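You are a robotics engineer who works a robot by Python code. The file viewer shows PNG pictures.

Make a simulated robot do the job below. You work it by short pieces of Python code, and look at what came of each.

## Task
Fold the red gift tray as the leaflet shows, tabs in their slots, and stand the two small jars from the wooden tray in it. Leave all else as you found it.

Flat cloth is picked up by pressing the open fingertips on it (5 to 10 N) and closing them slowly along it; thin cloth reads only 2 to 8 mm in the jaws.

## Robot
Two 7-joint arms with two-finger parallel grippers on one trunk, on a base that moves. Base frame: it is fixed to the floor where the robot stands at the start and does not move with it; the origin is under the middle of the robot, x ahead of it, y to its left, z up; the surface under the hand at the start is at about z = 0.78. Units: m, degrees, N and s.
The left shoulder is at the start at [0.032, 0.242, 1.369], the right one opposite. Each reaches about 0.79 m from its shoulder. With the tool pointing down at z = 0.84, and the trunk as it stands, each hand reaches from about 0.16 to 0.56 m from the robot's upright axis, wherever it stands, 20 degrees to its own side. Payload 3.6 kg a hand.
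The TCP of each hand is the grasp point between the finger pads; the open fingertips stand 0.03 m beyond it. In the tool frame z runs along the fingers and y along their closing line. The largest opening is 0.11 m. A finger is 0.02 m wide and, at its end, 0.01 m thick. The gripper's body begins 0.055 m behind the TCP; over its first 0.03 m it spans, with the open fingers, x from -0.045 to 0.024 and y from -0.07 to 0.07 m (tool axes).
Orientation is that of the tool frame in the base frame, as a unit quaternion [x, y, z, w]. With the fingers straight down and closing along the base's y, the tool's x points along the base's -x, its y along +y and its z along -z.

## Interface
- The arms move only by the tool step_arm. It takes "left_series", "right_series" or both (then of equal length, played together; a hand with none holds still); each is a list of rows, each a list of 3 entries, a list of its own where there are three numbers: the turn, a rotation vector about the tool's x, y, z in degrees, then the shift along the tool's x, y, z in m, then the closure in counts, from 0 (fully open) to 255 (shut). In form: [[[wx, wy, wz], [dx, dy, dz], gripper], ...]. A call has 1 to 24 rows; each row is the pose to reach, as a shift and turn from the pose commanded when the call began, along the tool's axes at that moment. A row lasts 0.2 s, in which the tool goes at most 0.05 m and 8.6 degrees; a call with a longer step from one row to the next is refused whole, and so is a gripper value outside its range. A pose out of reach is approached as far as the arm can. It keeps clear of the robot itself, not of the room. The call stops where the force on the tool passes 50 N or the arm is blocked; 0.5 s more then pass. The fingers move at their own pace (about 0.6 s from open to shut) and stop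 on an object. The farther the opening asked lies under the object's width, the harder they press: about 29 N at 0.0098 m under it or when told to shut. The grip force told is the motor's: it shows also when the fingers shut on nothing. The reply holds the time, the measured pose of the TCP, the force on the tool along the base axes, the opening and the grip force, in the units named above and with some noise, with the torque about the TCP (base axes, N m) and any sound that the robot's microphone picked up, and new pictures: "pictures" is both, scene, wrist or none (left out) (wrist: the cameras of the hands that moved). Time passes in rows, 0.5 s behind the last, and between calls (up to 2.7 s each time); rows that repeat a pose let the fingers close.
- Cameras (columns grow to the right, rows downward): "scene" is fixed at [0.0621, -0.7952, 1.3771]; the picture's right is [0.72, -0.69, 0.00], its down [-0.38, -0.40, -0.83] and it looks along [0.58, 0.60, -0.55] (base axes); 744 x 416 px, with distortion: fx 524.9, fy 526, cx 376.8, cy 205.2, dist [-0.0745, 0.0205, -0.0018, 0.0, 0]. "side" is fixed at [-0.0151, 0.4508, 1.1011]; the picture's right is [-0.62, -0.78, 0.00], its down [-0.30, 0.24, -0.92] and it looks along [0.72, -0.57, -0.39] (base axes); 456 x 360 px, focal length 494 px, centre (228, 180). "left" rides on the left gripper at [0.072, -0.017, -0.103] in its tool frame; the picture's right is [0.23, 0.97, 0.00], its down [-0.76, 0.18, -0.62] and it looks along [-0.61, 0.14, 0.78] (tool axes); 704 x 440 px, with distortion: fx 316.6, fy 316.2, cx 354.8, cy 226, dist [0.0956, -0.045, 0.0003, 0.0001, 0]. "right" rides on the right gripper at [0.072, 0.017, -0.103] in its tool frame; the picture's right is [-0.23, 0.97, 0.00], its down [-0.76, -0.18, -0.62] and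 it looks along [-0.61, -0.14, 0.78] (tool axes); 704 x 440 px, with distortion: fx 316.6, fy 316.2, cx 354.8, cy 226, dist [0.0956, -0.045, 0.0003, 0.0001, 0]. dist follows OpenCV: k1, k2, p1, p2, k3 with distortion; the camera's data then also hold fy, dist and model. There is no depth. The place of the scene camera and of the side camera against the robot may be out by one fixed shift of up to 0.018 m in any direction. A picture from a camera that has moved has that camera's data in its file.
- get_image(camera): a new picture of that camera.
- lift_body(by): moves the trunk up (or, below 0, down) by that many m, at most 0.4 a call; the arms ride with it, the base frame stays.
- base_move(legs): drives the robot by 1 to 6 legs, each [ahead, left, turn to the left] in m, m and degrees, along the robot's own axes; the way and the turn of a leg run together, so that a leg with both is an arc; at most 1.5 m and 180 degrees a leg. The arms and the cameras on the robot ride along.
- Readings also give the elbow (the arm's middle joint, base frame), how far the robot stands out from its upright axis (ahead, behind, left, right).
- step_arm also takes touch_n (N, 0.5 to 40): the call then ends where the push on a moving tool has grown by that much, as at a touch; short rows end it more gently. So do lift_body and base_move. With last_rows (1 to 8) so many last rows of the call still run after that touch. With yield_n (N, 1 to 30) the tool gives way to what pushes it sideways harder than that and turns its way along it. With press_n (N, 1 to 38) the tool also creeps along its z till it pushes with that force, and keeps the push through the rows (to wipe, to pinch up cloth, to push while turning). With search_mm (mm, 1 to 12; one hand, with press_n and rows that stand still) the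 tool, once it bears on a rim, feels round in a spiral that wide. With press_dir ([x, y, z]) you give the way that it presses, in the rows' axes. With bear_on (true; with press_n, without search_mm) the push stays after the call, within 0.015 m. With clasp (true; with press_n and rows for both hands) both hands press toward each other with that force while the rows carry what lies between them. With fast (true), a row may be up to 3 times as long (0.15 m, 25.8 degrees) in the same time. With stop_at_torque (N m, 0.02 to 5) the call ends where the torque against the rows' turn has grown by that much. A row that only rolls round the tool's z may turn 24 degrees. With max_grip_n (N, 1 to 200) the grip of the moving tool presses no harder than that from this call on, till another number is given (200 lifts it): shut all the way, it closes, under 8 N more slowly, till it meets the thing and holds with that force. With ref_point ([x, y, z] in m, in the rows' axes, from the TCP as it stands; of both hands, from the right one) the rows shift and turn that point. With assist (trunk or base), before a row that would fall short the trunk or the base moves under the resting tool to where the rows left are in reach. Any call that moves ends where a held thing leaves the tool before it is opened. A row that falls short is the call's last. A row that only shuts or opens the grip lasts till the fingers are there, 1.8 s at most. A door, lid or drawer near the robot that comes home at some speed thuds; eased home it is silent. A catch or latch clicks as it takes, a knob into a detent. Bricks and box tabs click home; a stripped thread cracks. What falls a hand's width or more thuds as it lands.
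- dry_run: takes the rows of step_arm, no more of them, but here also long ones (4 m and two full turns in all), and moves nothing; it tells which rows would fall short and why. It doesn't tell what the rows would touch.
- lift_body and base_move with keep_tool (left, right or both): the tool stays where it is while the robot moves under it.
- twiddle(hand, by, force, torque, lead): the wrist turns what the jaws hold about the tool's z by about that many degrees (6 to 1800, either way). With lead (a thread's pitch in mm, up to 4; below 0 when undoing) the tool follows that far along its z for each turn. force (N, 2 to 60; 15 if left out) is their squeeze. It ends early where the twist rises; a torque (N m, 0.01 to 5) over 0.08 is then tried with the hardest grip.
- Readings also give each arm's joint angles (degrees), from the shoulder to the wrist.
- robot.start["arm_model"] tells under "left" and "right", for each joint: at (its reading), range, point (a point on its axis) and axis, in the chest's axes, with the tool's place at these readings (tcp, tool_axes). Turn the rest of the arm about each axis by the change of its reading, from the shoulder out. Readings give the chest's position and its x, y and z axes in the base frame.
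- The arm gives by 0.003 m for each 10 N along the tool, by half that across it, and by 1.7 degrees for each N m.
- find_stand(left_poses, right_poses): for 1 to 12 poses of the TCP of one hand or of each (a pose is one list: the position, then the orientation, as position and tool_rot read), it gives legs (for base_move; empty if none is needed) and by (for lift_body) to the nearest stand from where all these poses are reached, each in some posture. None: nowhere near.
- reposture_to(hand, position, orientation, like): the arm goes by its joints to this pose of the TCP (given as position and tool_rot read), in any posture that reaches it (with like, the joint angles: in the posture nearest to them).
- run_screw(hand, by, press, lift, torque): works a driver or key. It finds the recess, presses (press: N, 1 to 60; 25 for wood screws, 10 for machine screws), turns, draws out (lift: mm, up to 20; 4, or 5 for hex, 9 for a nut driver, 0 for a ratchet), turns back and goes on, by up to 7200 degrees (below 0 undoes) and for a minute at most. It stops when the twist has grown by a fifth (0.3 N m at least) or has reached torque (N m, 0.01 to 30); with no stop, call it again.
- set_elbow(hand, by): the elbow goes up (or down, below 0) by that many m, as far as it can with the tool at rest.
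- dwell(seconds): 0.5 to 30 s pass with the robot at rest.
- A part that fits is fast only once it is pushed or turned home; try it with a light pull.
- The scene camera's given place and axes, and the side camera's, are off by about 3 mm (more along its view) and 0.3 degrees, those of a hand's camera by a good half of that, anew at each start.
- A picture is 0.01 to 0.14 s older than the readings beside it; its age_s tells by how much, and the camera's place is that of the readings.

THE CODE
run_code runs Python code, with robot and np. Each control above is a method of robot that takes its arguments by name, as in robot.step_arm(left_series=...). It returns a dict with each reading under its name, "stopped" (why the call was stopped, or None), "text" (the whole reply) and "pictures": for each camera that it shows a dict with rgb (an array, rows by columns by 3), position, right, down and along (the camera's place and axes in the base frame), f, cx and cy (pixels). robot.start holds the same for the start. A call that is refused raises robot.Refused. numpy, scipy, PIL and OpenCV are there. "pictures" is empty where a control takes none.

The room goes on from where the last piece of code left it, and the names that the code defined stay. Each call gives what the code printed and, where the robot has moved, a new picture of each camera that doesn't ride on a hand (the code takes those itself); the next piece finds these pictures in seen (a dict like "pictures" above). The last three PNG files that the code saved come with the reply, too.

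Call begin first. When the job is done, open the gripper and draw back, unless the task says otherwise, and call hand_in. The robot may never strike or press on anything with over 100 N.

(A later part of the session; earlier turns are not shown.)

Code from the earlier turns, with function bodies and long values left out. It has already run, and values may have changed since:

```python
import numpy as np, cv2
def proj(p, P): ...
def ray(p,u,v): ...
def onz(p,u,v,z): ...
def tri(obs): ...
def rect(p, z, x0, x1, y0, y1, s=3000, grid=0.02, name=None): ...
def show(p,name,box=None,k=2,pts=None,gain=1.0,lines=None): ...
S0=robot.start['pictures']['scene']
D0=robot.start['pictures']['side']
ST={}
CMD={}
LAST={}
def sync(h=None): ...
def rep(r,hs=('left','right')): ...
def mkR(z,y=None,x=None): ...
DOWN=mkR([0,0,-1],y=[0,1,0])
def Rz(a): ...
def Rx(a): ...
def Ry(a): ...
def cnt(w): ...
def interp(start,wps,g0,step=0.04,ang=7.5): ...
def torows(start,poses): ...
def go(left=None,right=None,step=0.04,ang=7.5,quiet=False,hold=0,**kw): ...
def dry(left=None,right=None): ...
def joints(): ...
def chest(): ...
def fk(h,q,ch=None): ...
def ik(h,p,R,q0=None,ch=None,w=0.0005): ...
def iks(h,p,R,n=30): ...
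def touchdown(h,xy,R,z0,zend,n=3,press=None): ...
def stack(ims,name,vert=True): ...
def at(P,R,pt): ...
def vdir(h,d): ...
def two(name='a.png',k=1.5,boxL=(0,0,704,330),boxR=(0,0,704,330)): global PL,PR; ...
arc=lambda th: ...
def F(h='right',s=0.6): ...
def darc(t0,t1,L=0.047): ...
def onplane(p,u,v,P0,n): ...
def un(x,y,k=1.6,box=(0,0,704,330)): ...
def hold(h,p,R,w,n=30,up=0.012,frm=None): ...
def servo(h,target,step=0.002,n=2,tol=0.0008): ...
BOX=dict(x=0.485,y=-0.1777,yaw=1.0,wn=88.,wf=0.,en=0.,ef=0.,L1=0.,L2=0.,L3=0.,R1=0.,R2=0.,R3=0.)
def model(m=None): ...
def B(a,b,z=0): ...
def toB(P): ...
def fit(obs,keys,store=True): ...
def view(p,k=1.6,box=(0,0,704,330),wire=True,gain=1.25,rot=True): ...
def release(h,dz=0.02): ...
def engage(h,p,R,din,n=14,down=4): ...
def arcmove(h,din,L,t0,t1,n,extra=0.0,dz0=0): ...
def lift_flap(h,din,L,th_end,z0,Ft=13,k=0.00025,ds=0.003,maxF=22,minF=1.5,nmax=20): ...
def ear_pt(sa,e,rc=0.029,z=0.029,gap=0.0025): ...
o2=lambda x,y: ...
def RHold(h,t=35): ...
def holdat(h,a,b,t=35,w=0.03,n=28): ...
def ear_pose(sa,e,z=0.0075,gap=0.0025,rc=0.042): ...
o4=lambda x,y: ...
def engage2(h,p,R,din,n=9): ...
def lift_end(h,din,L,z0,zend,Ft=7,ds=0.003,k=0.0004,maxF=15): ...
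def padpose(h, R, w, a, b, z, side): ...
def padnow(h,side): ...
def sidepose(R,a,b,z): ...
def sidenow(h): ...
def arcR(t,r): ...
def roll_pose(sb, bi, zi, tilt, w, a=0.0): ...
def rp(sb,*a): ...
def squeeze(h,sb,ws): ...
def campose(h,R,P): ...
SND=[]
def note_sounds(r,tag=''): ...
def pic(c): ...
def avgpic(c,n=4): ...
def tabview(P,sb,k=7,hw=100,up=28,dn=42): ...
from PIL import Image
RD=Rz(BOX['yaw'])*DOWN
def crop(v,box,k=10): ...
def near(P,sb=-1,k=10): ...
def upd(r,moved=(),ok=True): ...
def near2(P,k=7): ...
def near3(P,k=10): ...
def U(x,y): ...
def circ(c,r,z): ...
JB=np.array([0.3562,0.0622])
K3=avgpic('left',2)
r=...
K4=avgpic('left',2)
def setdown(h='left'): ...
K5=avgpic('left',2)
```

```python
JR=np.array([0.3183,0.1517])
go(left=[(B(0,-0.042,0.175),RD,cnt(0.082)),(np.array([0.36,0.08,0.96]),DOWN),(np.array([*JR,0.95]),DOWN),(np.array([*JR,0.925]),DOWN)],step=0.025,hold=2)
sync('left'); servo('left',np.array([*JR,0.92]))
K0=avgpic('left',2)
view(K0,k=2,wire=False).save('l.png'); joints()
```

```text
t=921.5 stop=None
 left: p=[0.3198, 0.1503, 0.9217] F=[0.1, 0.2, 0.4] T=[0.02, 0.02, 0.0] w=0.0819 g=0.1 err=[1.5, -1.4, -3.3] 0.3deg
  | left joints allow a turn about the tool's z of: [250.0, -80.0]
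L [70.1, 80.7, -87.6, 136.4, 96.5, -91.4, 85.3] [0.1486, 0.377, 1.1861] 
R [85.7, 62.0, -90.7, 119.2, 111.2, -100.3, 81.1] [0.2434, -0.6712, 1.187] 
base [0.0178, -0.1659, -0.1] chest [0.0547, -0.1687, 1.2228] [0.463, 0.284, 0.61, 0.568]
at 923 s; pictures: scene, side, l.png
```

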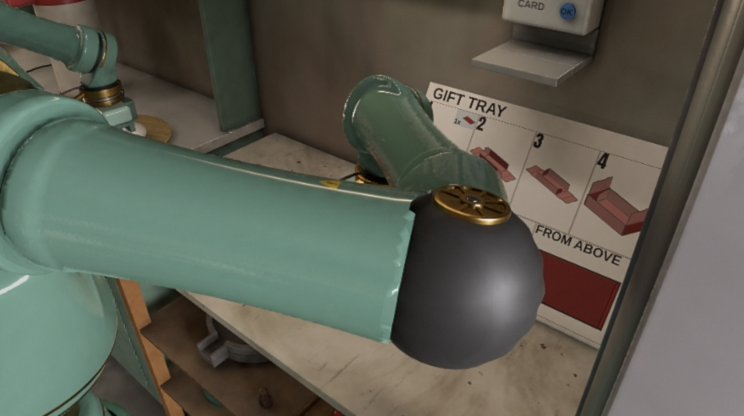

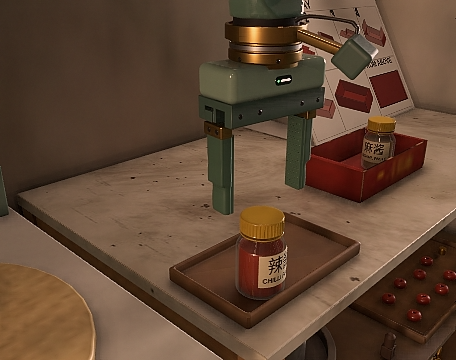

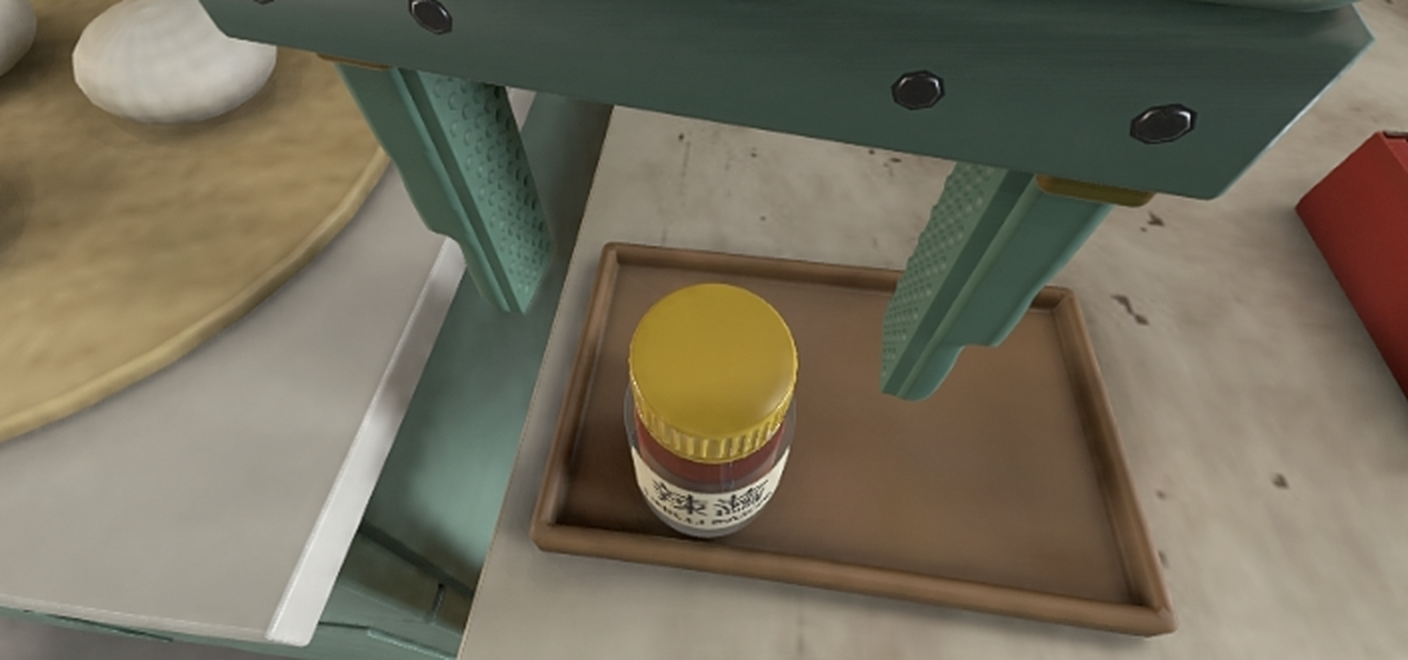

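```python
c=np.array(onz(K0,*U(713,357),0.8665)); print(c,ST['left'][0])
d=c[:2]-ST['left'][0][:2]; print(d)
r=go(left=[(CMD['left'][0]+[*d,0],None),(CMD['left'][0]+[*d,0.8505-ST['left'][0][2]],None)],step=0.01,touch_n=4,hold=1)
K1=avgpic('left',2)
if not r['stopped']:
    go(left=[(None,None,cnt(w)) for w in (0.072,0.064,0.058,0.053,0.049,0.045,0.043)],hold=4)
    print(LAST.get('left_mean force'))
    go(left=[(CMD['left'][0]+[0,0,0.02],None)],step=0.005,hold=3)
    print(LAST.get('left_mean force'))
K2=avgpic('left',2); stack([view(K1,k=2,wire=False),view(K2,k=2,wire=False)],'l.png')
```

```text
[0.31764303 0.15135414 0.8665    ] [0.3182 0.1538 0.92  ]
[-0.00055697 -0.00244586]
t=926.3 stop=None
 left: p=[0.3162, 0.1539, 0.8494] F=[-0.7, 0.0, -0.5] T=[0.0, 0.01, 0.03] w=0.0819 g=0.1 err=[-2.3, 3.6, -0.1] 0.1deg
  | left joints allow a turn about the tool's z of: [250.0, -90.0]
t=929.6 stop=None
 left: p=[0.3178, 0.1536, 0.8485] F=[-1.0, -1.3, 1.3] T=[0.04, -0.02, 0.03] w=0.0513 g=22.6 err=[-0.7, 3.3, -1.0] 0.5deg
  | left joints allow a turn about the tool's z of: [250.0, -90.0]
[-0.3, -0.17, 0.51]
t=931.1 stop=None
 left: p=[0.3171, 0.1535, 0.869] F=[0.2, 0.1, -3.1] T=[0.04, 0.04, -0.02] w=0.0513 g=22.6 err=[-1.4, 3.2, -0.5] 0.4deg
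  | left joints allow a turn about the tool's z of: [250.0, -80.0]
[0.06, 0.29, -2.36]
at 931 s; pictures: scene, side, l.png
```

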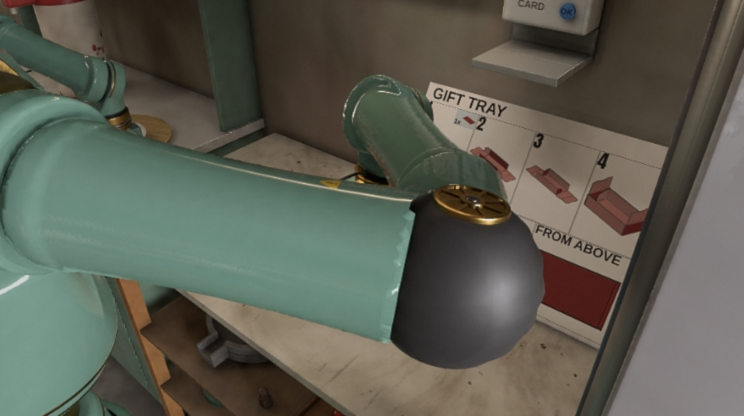

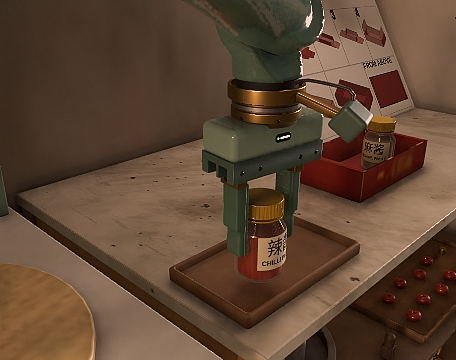

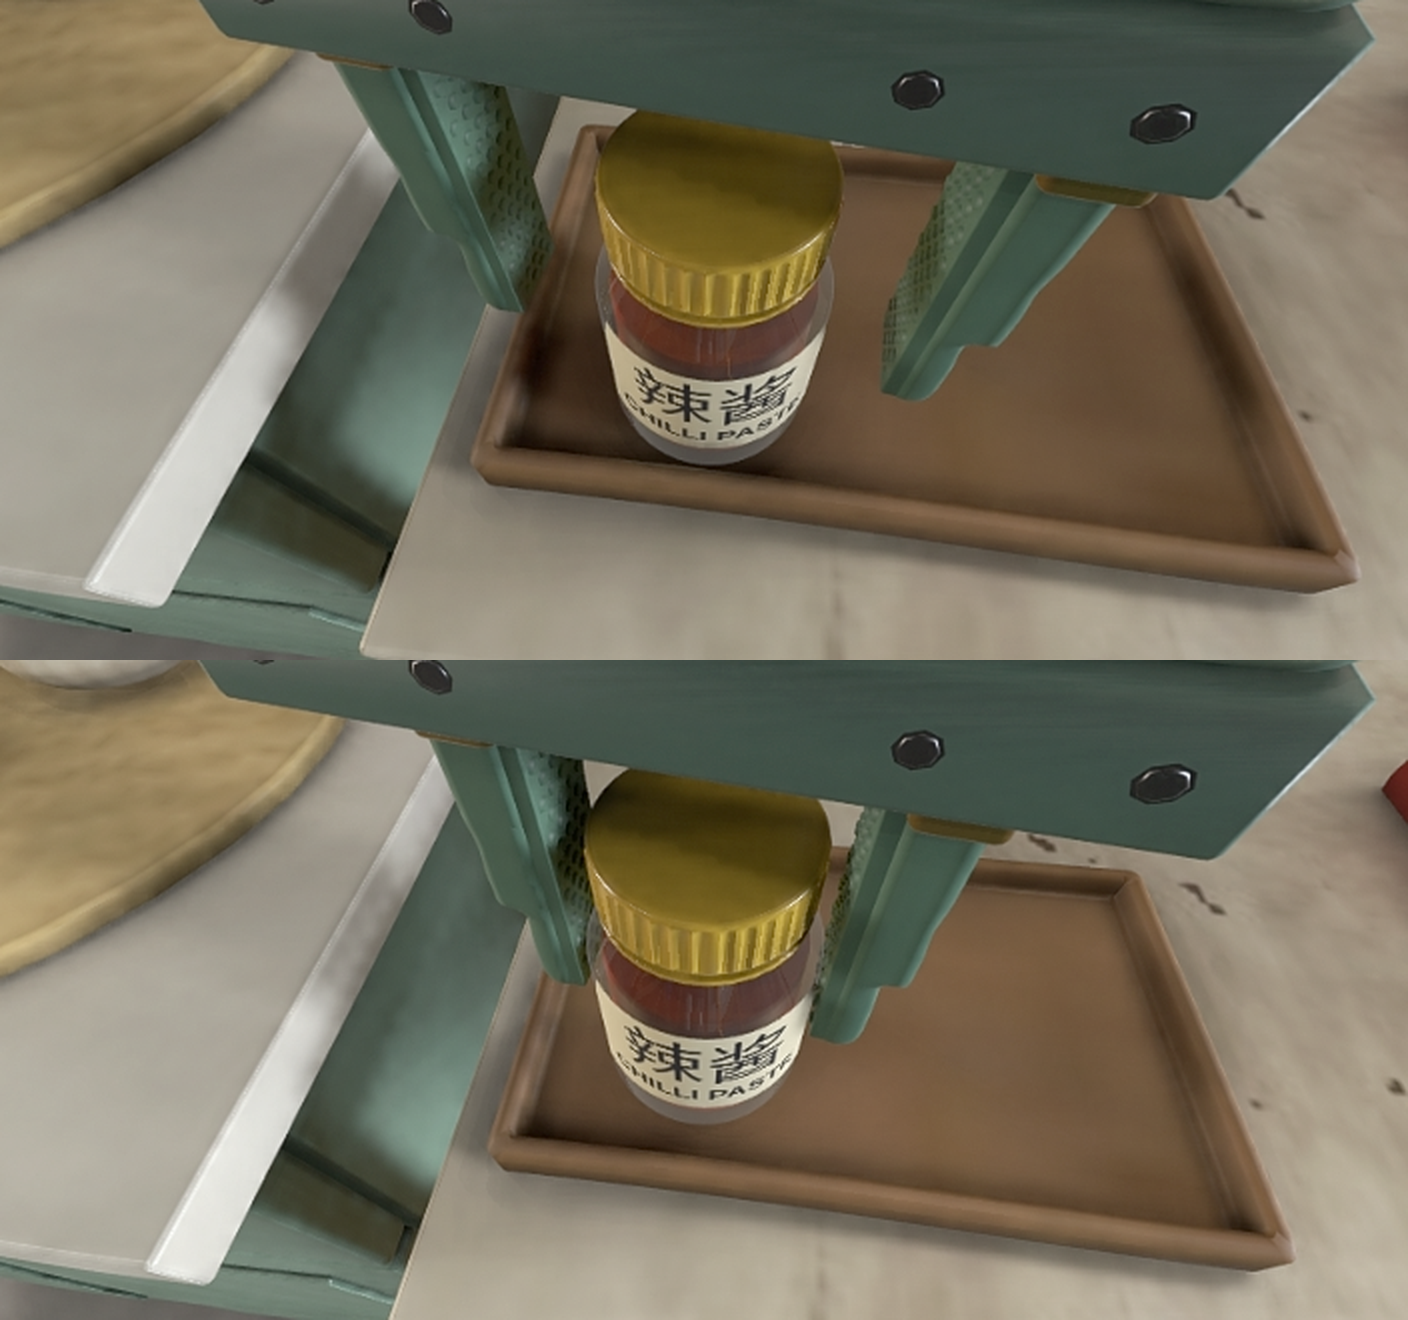

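```python
RP2=Rz(25)*RD
go(left=[(np.array([*JR,0.945]),DOWN),(np.array([0.38,0.04,0.95]),RD),(B(0,0.042,0.165),RP2),(B(0,0.042,0.135),RP2)],step=0.02,hold=2)
sync('left'); servo('left',B(0,0.042,0.132))
print(toB(ST['left'][0]))
K3=avgpic('left',2); view(K3,k=2,wire=True).save('l.png')
```

```text
t=936.9 stop=None
 left: p=[0.453, -0.1604, 0.9153] F=[-0.1, -0.4, -3.3] T=[0.01, 0.02, 0.02] w=0.0513 g=23.2 err=[-1.2, 1.7, 0.3] 0.5deg
  | left joints allow a turn about the tool's z of: [330.0, -30.0]
[-0.00064375  0.04174309  0.1329    ]
at 938 s; pictures: scene, side, l.png
```

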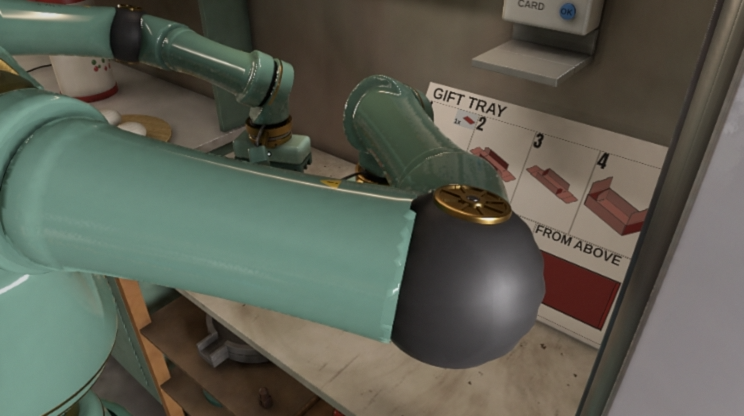

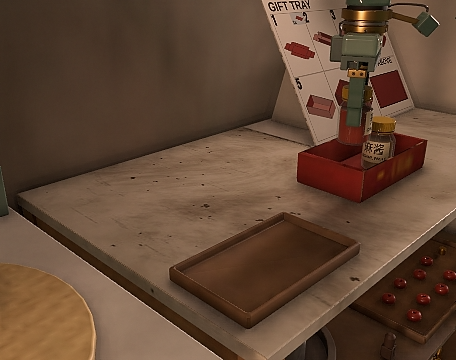

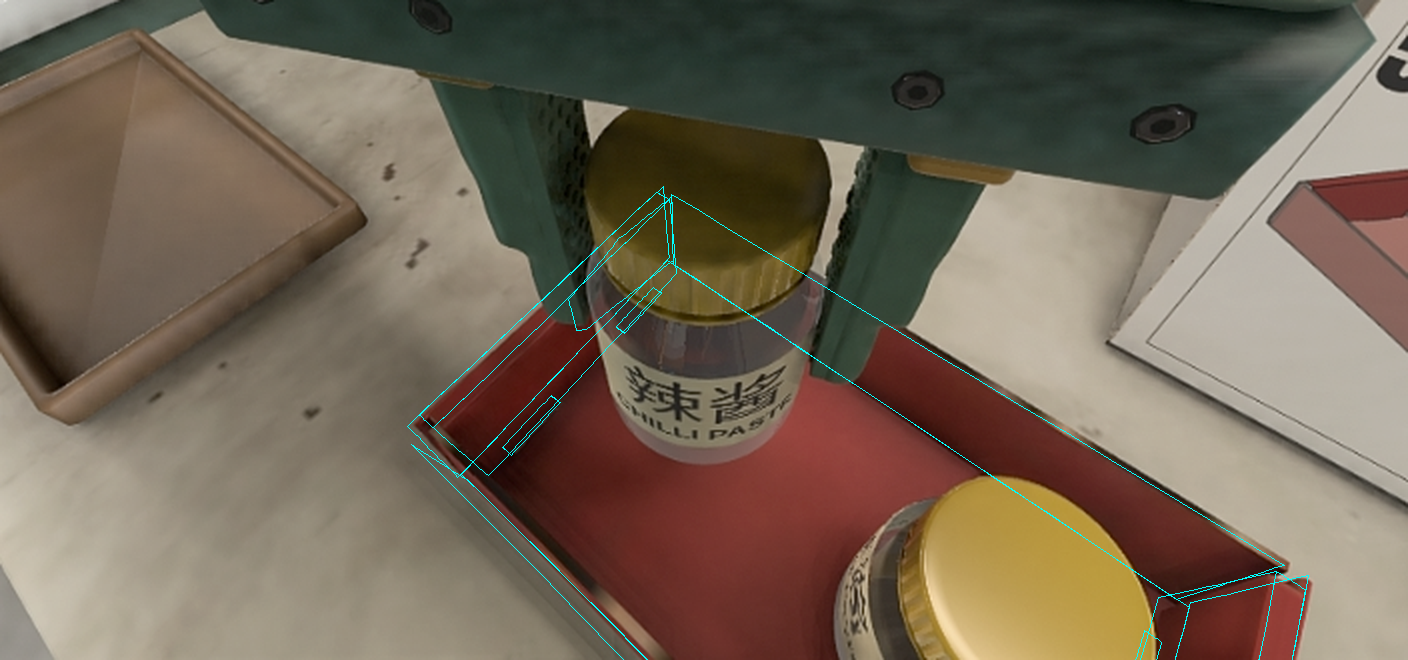

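```python
r=go(left=[(CMD['left'][0]+[0,0,-0.055],None)],step=0.008,touch_n=4)
print(toB(ST['left'][0]))
if not r['stopped']:
    r=go(left=[(CMD['left'][0]+[0,0,-0.018],None)],step=0.0012,touch_n=2.5)
    z=toB(ST['left'][0])[2]; print(z)
    if r['stopped'] and z<0.0705 and setdown():
        go(left=[(None,None,cnt(w)) for w in (0.048,0.053,0.058,0.063,0.067)],hold=3)
        go(left=[(CMD['left'][0]+[0,0,0.075],None)],step=0.008,touch_n=4)
        sync('left')
K5=avgpic('left',2); view(K5,k=2,wire=False).save('l.png'); print(SND)
```

```text
t=940.9 stop=None
 left: p=[0.4546, -0.1624, 0.8593] F=[0.6, 0.2, -2.2] T=[0.0, 0.0, 0.0] w=0.0513 g=23.0 err=[-0.5, -1.3, 1.5] 0.0deg
  | left joints allow a turn about the tool's z of: [310.0, -30.0]
[0.00034765 0.04161225 0.0793    ]
t=943.8 stop=stopped in row 12 (left hand): the force on the tool changed by as much as was asked; the commanded pose now lies on the row's line, as far along as the tool got
 left: p=[0.4567, -0.1619, 0.8473] F=[-1.2, -1.1, -0.8] T=[0.07, 0.0, 0.03] w=0.0513 g=22.2 err=[1.6, -0.8, 7.5] 0.0deg
  | left joints allow a turn about the tool's z of: [310.0, -30.0]
  | stopped in row 12 (left hand): the force on the tool changed by as much as was asked; the commanded pose now lies on the row's line, as far along as the tool got
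0.06730000000000003
[0.0025 0.0418 0.0673] [-0.39, 0.1, -1.64]
[0.002  0.042  0.0673] [1.19, -0.41, 1.11]
t=948.4 stop=None
 left: p=[0.4554, -0.1606, 0.8458] F=[-0.2, -0.2, 1.2] T=[0.01, 0.01, 0.0] w=0.0673 g=0.0 err=[-1.3, 1.3, 0.1] 0.4deg
  | left joints allow a turn about the tool's z of: [310.0, -30.0]
t=951.8 stop=None
 left: p=[0.4539, -0.1609, 0.9186] F=[0.8, 1.0, 0.8] T=[0.04, 0.03, -0.02] w=0.0673 g=0.1 err=[-2.8, 1.0, -2.1] 0.3deg
  | left joints allow a turn about the tool's z of: [330.0, -30.0]
[(789.0, 'heard: click, click'), (838.9, 'heard: click, click'), (884.2, 'left hand out of reach, approached as far as the arm can: row 3 (row 3: joint 4 at its end (1 is at the shoulder); short by 0.02 m and 0.0 degrees)')]
at 952 s; pictures: scene, side, l.png
```

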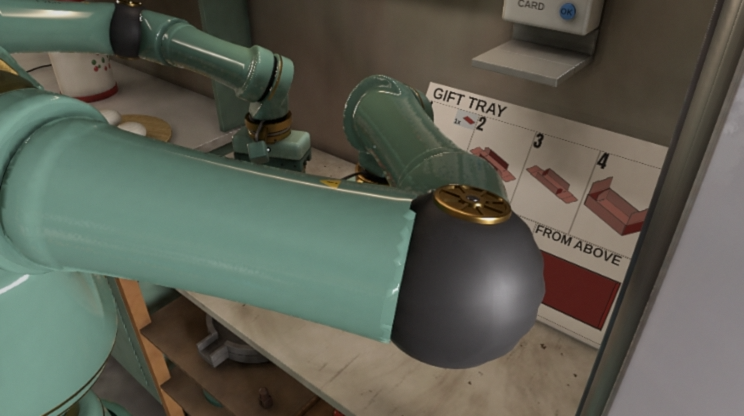

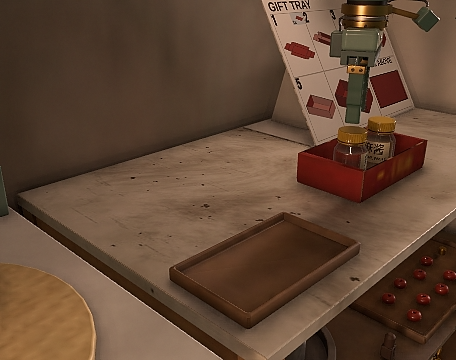

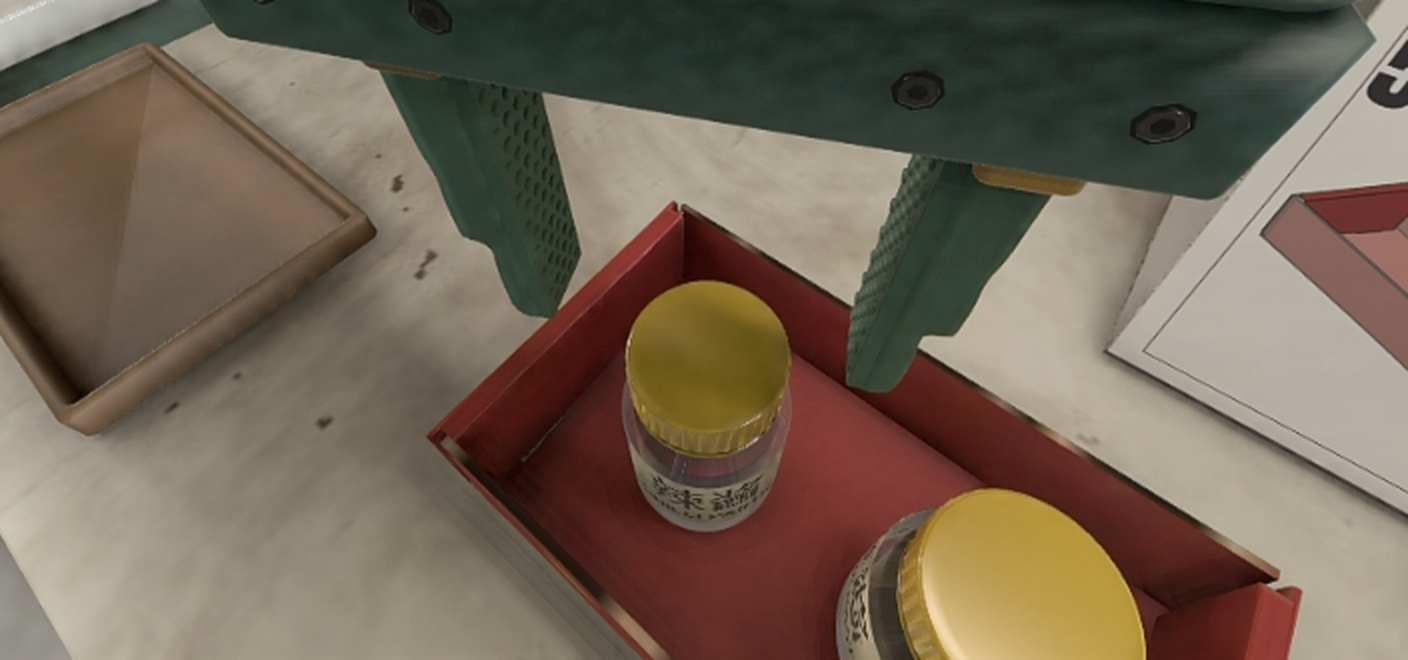

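```python
go(left=[(B(0,0.042,0.18),RP2,0),(B(0.0,0.02,0.215),RD)],step=0.025,hold=2)
Z0=avgpic('left',5); view(Z0,k=2,wire=False,gain=1.35).save('l.png')
go(left=[(np.array([0.42,-0.03,1.02]),DOWN),(np.array([0.38,0.09,1.03]),DOWN)],step=0.03)
go(right=[(np.array([0.40,-0.43,1.02]),DOWN,0)],step=0.03)
robot.dwell(seconds=5)
d=avgpic('side',4); s=avgpic('scene',4)
stack([Image.fromarray(np.clip(x['rgb']*1.3,0,255).astype(np.uint8)).resize((684,540),Image.BICUBIC) for x in (D0,d)],'d.png',vert=False)
stack([Image.fromarray(np.clip(x['rgb']*1.1,0,255).astype(np.uint8)) for x in (S0,s)],'s.png',vert=False)
```

```text
t=953.5 stop=None
 left: p=[0.4582, -0.1835, 0.9955] F=[-0.5, 0.8, 0.0] T=[0.03, -0.02, 0.0] w=0.11 g=0.0 err=[1.1, 0.4, 0.5] 0.3deg
  | left joints allow a turn about the tool's z of: [320.0, -90.0]
t=956.2 stop=None
 left: p=[0.3775, 0.0942, 1.0305] F=[-0.4, 0.8, -0.4] T=[0.01, 0.0, -0.02] w=0.11 g=0.0 err=[-2.5, 4.2, 0.5] 0.4deg
  | left joints allow a turn about the tool's z of: [310.0, -70.0]
t=957.3 stop=None
 right: p=[0.3983, -0.4296, 1.0182] F=[0.0, -0.4, -0.5] T=[0.0, 0.01, -0.01] w=0.1102 g=0.1 err=[-1.7, 0.4, -1.8] 0.3deg
  | right joints allow a turn about the tool's z of: [80.0, -300.0]
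at 962 s; pictures: scene, side, l.png, d.png, s.png
```

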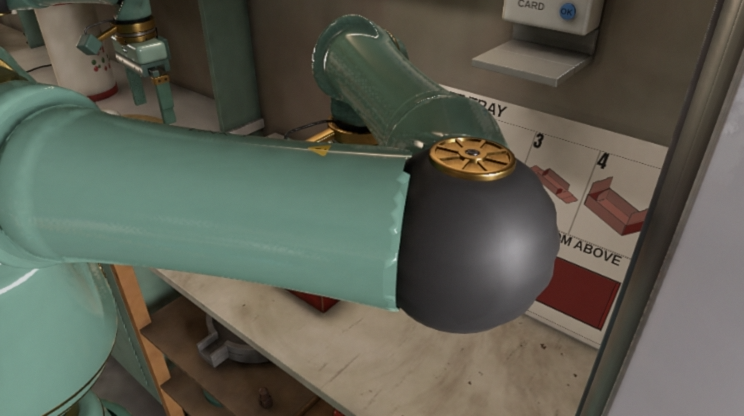

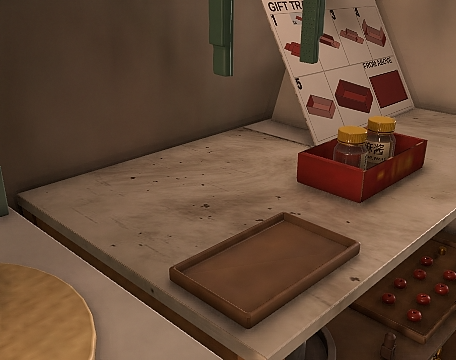

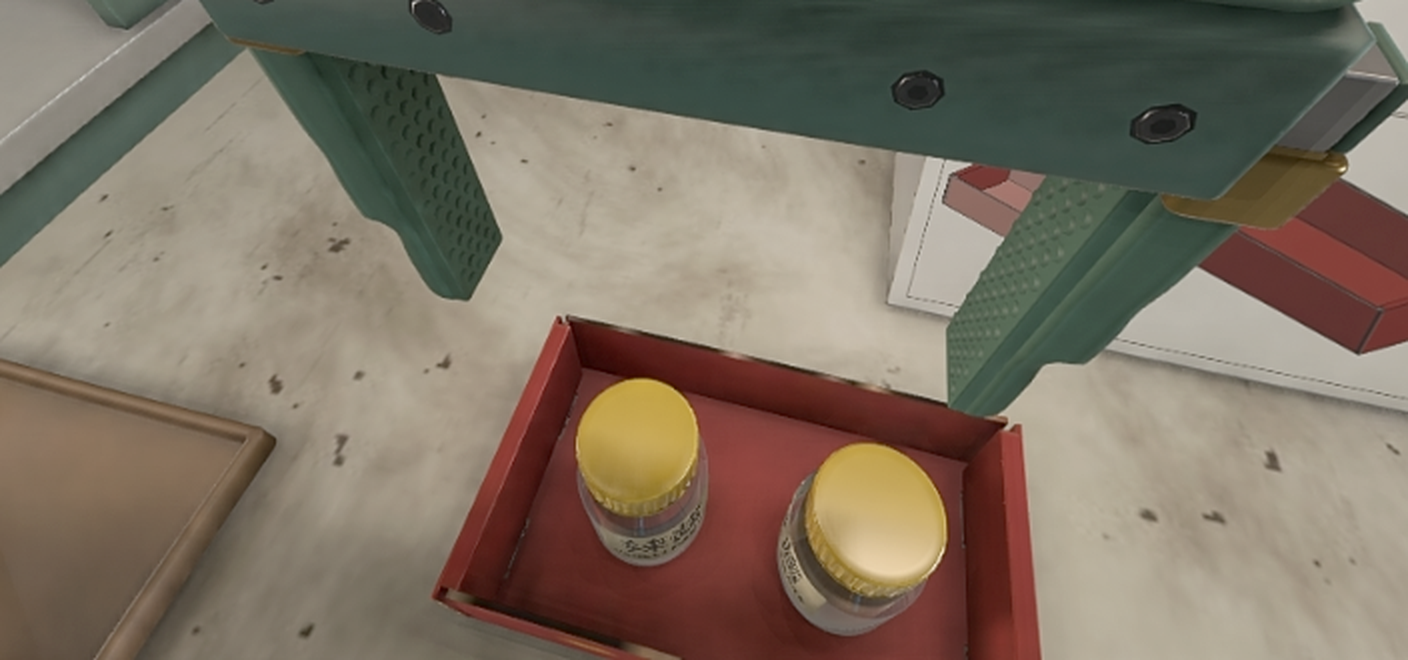

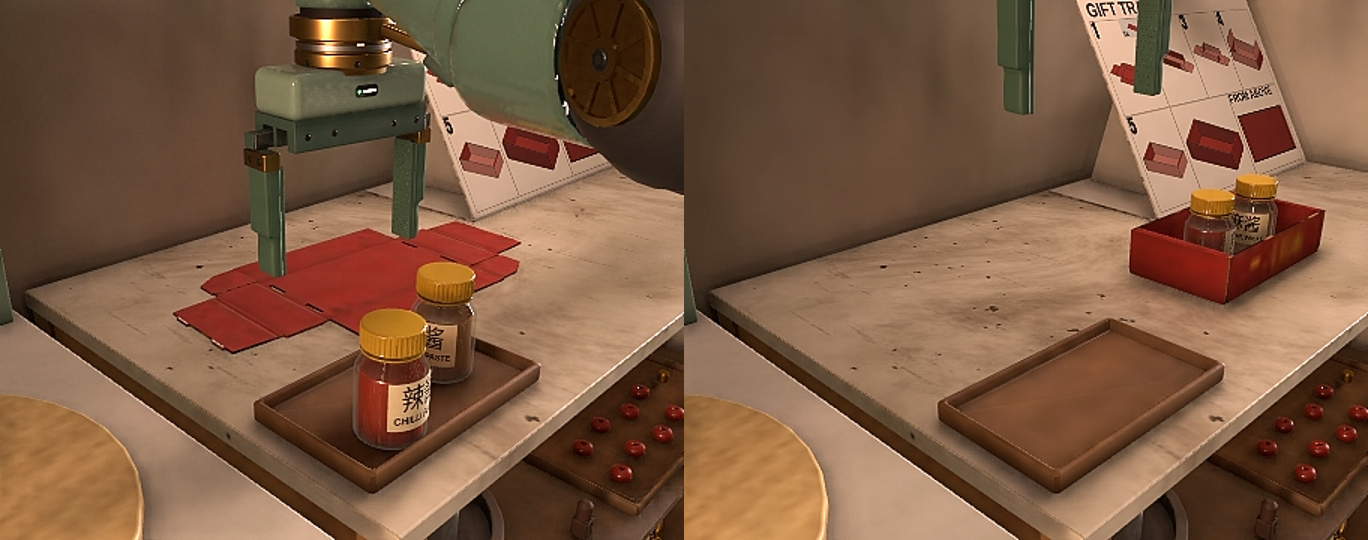

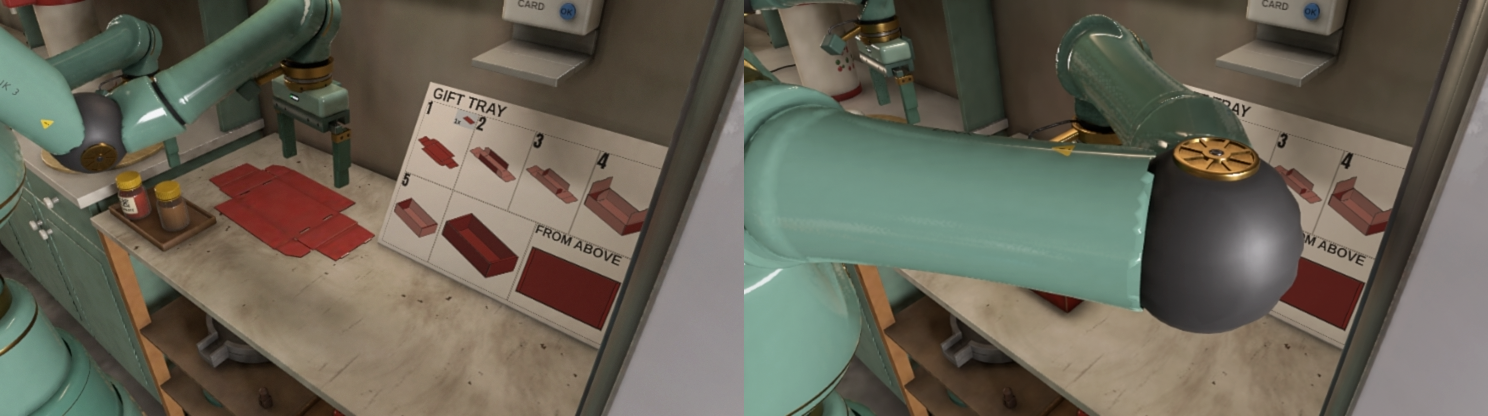

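```python
Rt=Rz(BOX['yaw'])*Ry(-20)*DOWN
print(np.round(Rt.apply([0,0,1]),2), ik('right',B(-0.03,-0.13,0.125),Rt))
r=dry(right=[(B(-0.03,-0.15,0.17),Rt),(B(-0.03,-0.13,0.125),Rt)])
if 'every row' in r['text']:
    go(right=[(B(-0.03,-0.15,0.17),Rt,cnt(0.06)),(B(-0.03,-0.13,0.125),Rt)],step=0.02,hold=2)
    Z1=avgpic('right',6); view(Z1,k=2,wire=False,gain=1.35).save('r.png')
    uv=proj(Z1,B(-0.055,-0.1,0.03))[0].astype(int)
    view(Z1,k=8,box=(uv[0]-50,max(0,uv[1]-55),uv[0]+50,uv[1]+55),wire=False,gain=1.6).save('t.png')
    print(toB(Z1['position'])); joints()
```

```text
[ 0.34  0.04 -0.94] (array([ 76.,  46., -93., 122.,  75., -90., 100.]), 0.0, 0.0, array([ 0.294, -0.616,  1.134]))
every row is in reach
t=964.5 stop=None
 right: p=[0.4484, -0.3356, 0.9023] F=[0.5, -0.2, -0.3] T=[0.01, 0.0, 0.01] w=0.0593 g=0.2 err=[1.4, 0.9, -2.7] 0.2deg
  | right joints allow a turn about the tool's z of: [70.0, -290.0]
[-0.13235656 -0.11325574  0.1953    ]
L [88.5, 64.9, -80.7, 131.0, 126.2, -114.5, 103.9] [0.2325, 0.3454, 1.2033] 
R [74.6, 46.3, -92.6, 121.3, 74.6, -90.2, 99.7] [0.2895, -0.6142, 1.1311] 
base [0.0178, -0.1659, -0.1] chest [0.0553, -0.1679, 1.222] [0.46, 0.284, 0.577, 0.51]
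at 965 s; pictures: scene, side, r.png, t.png
```

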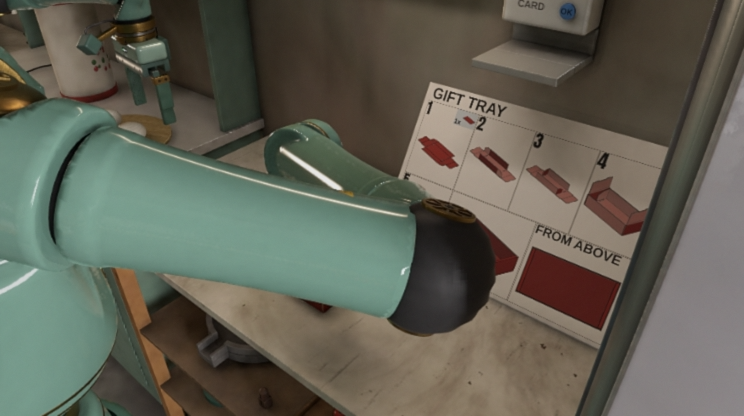

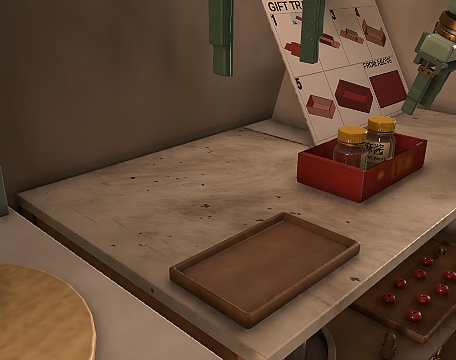

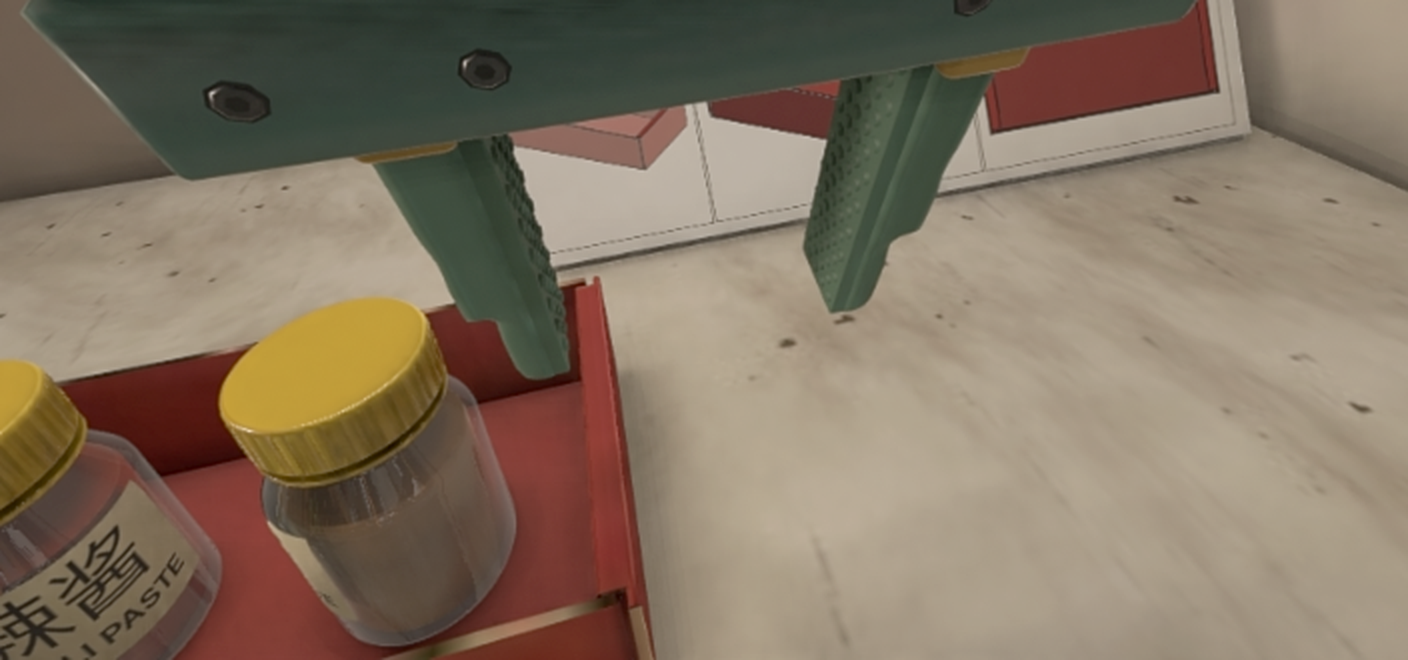

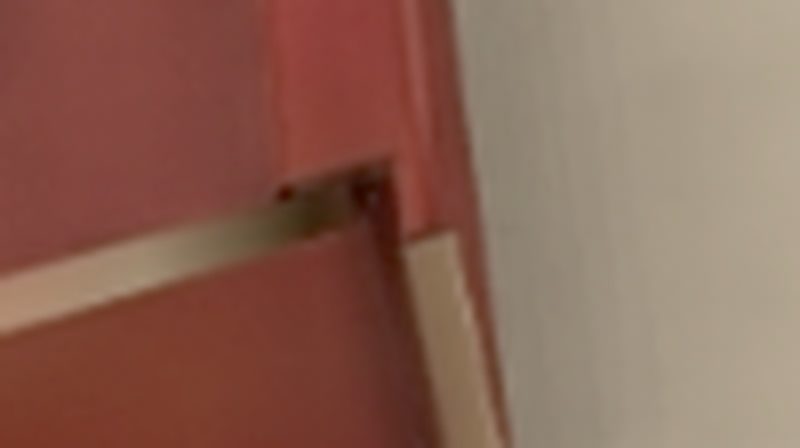

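```python
go(right=[(B(-0.03,-0.15,0.18),Rt),(np.array([0.40,-0.42,1.02]),DOWN,0)],step=0.025)
r=robot.dwell(seconds=3); upd(r); print(r['left_grip_width'],r['right_grip_width'],r['left_force'],r['right_force'])
d=avgpic('side',4); show(d,'d.png',box=(270,90,450,220),k=5,gain=1.3); print(SND)
```

```text
t=966.7 stop=None
 right: p=[0.3982, -0.4204, 1.0186] F=[0.1, -0.4, -0.3] T=[0.0, -0.01, 0.0] w=0.1094 g=0.1 err=[-1.8, -0.4, -1.4] 0.4deg
  | right joints allow a turn about the tool's z of: [80.0, -300.0]
0.11 0.1094 [-0.3, -0.1, 0.0] [0.4, -0.1, 0.0]
[(789.0, 'heard: click, click'), (838.9, 'heard: click, click'), (884.2, 'left hand out of reach, approached as far as the arm can: row 3 (row 3: joint 4 at its end (1 is at the shoulder); short by 0.02 m and 0.0 degrees)')]
at 970 s; pictures: scene, side, d.png
```

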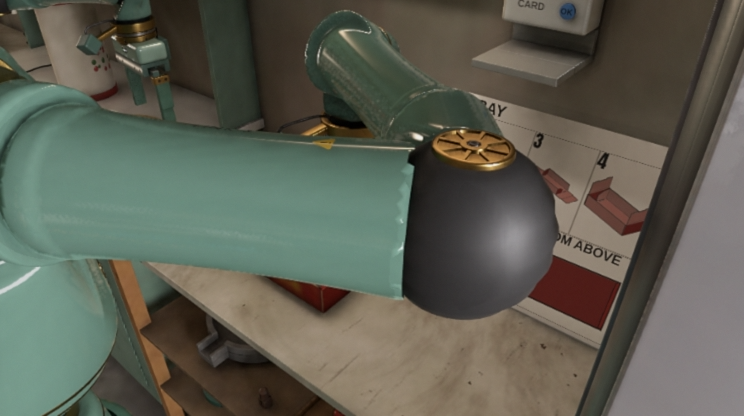

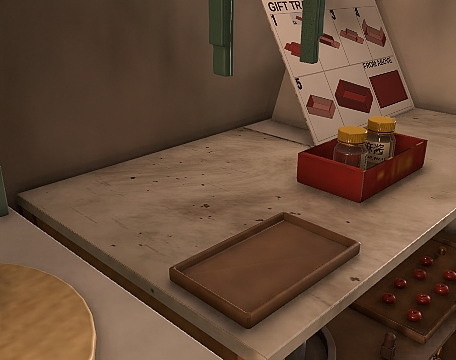

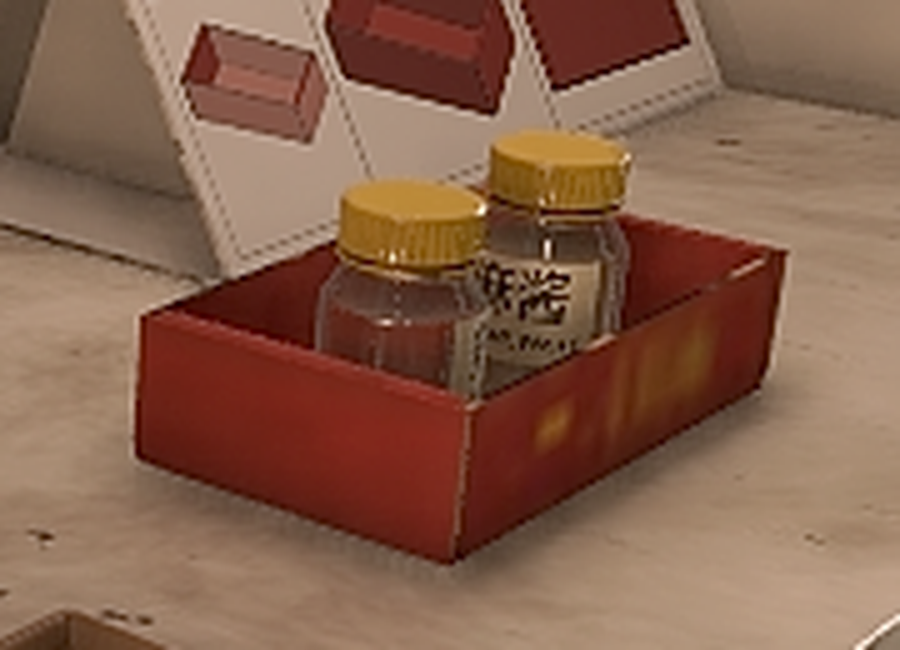

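Request:
hand_in()

```text
Handed in.
```

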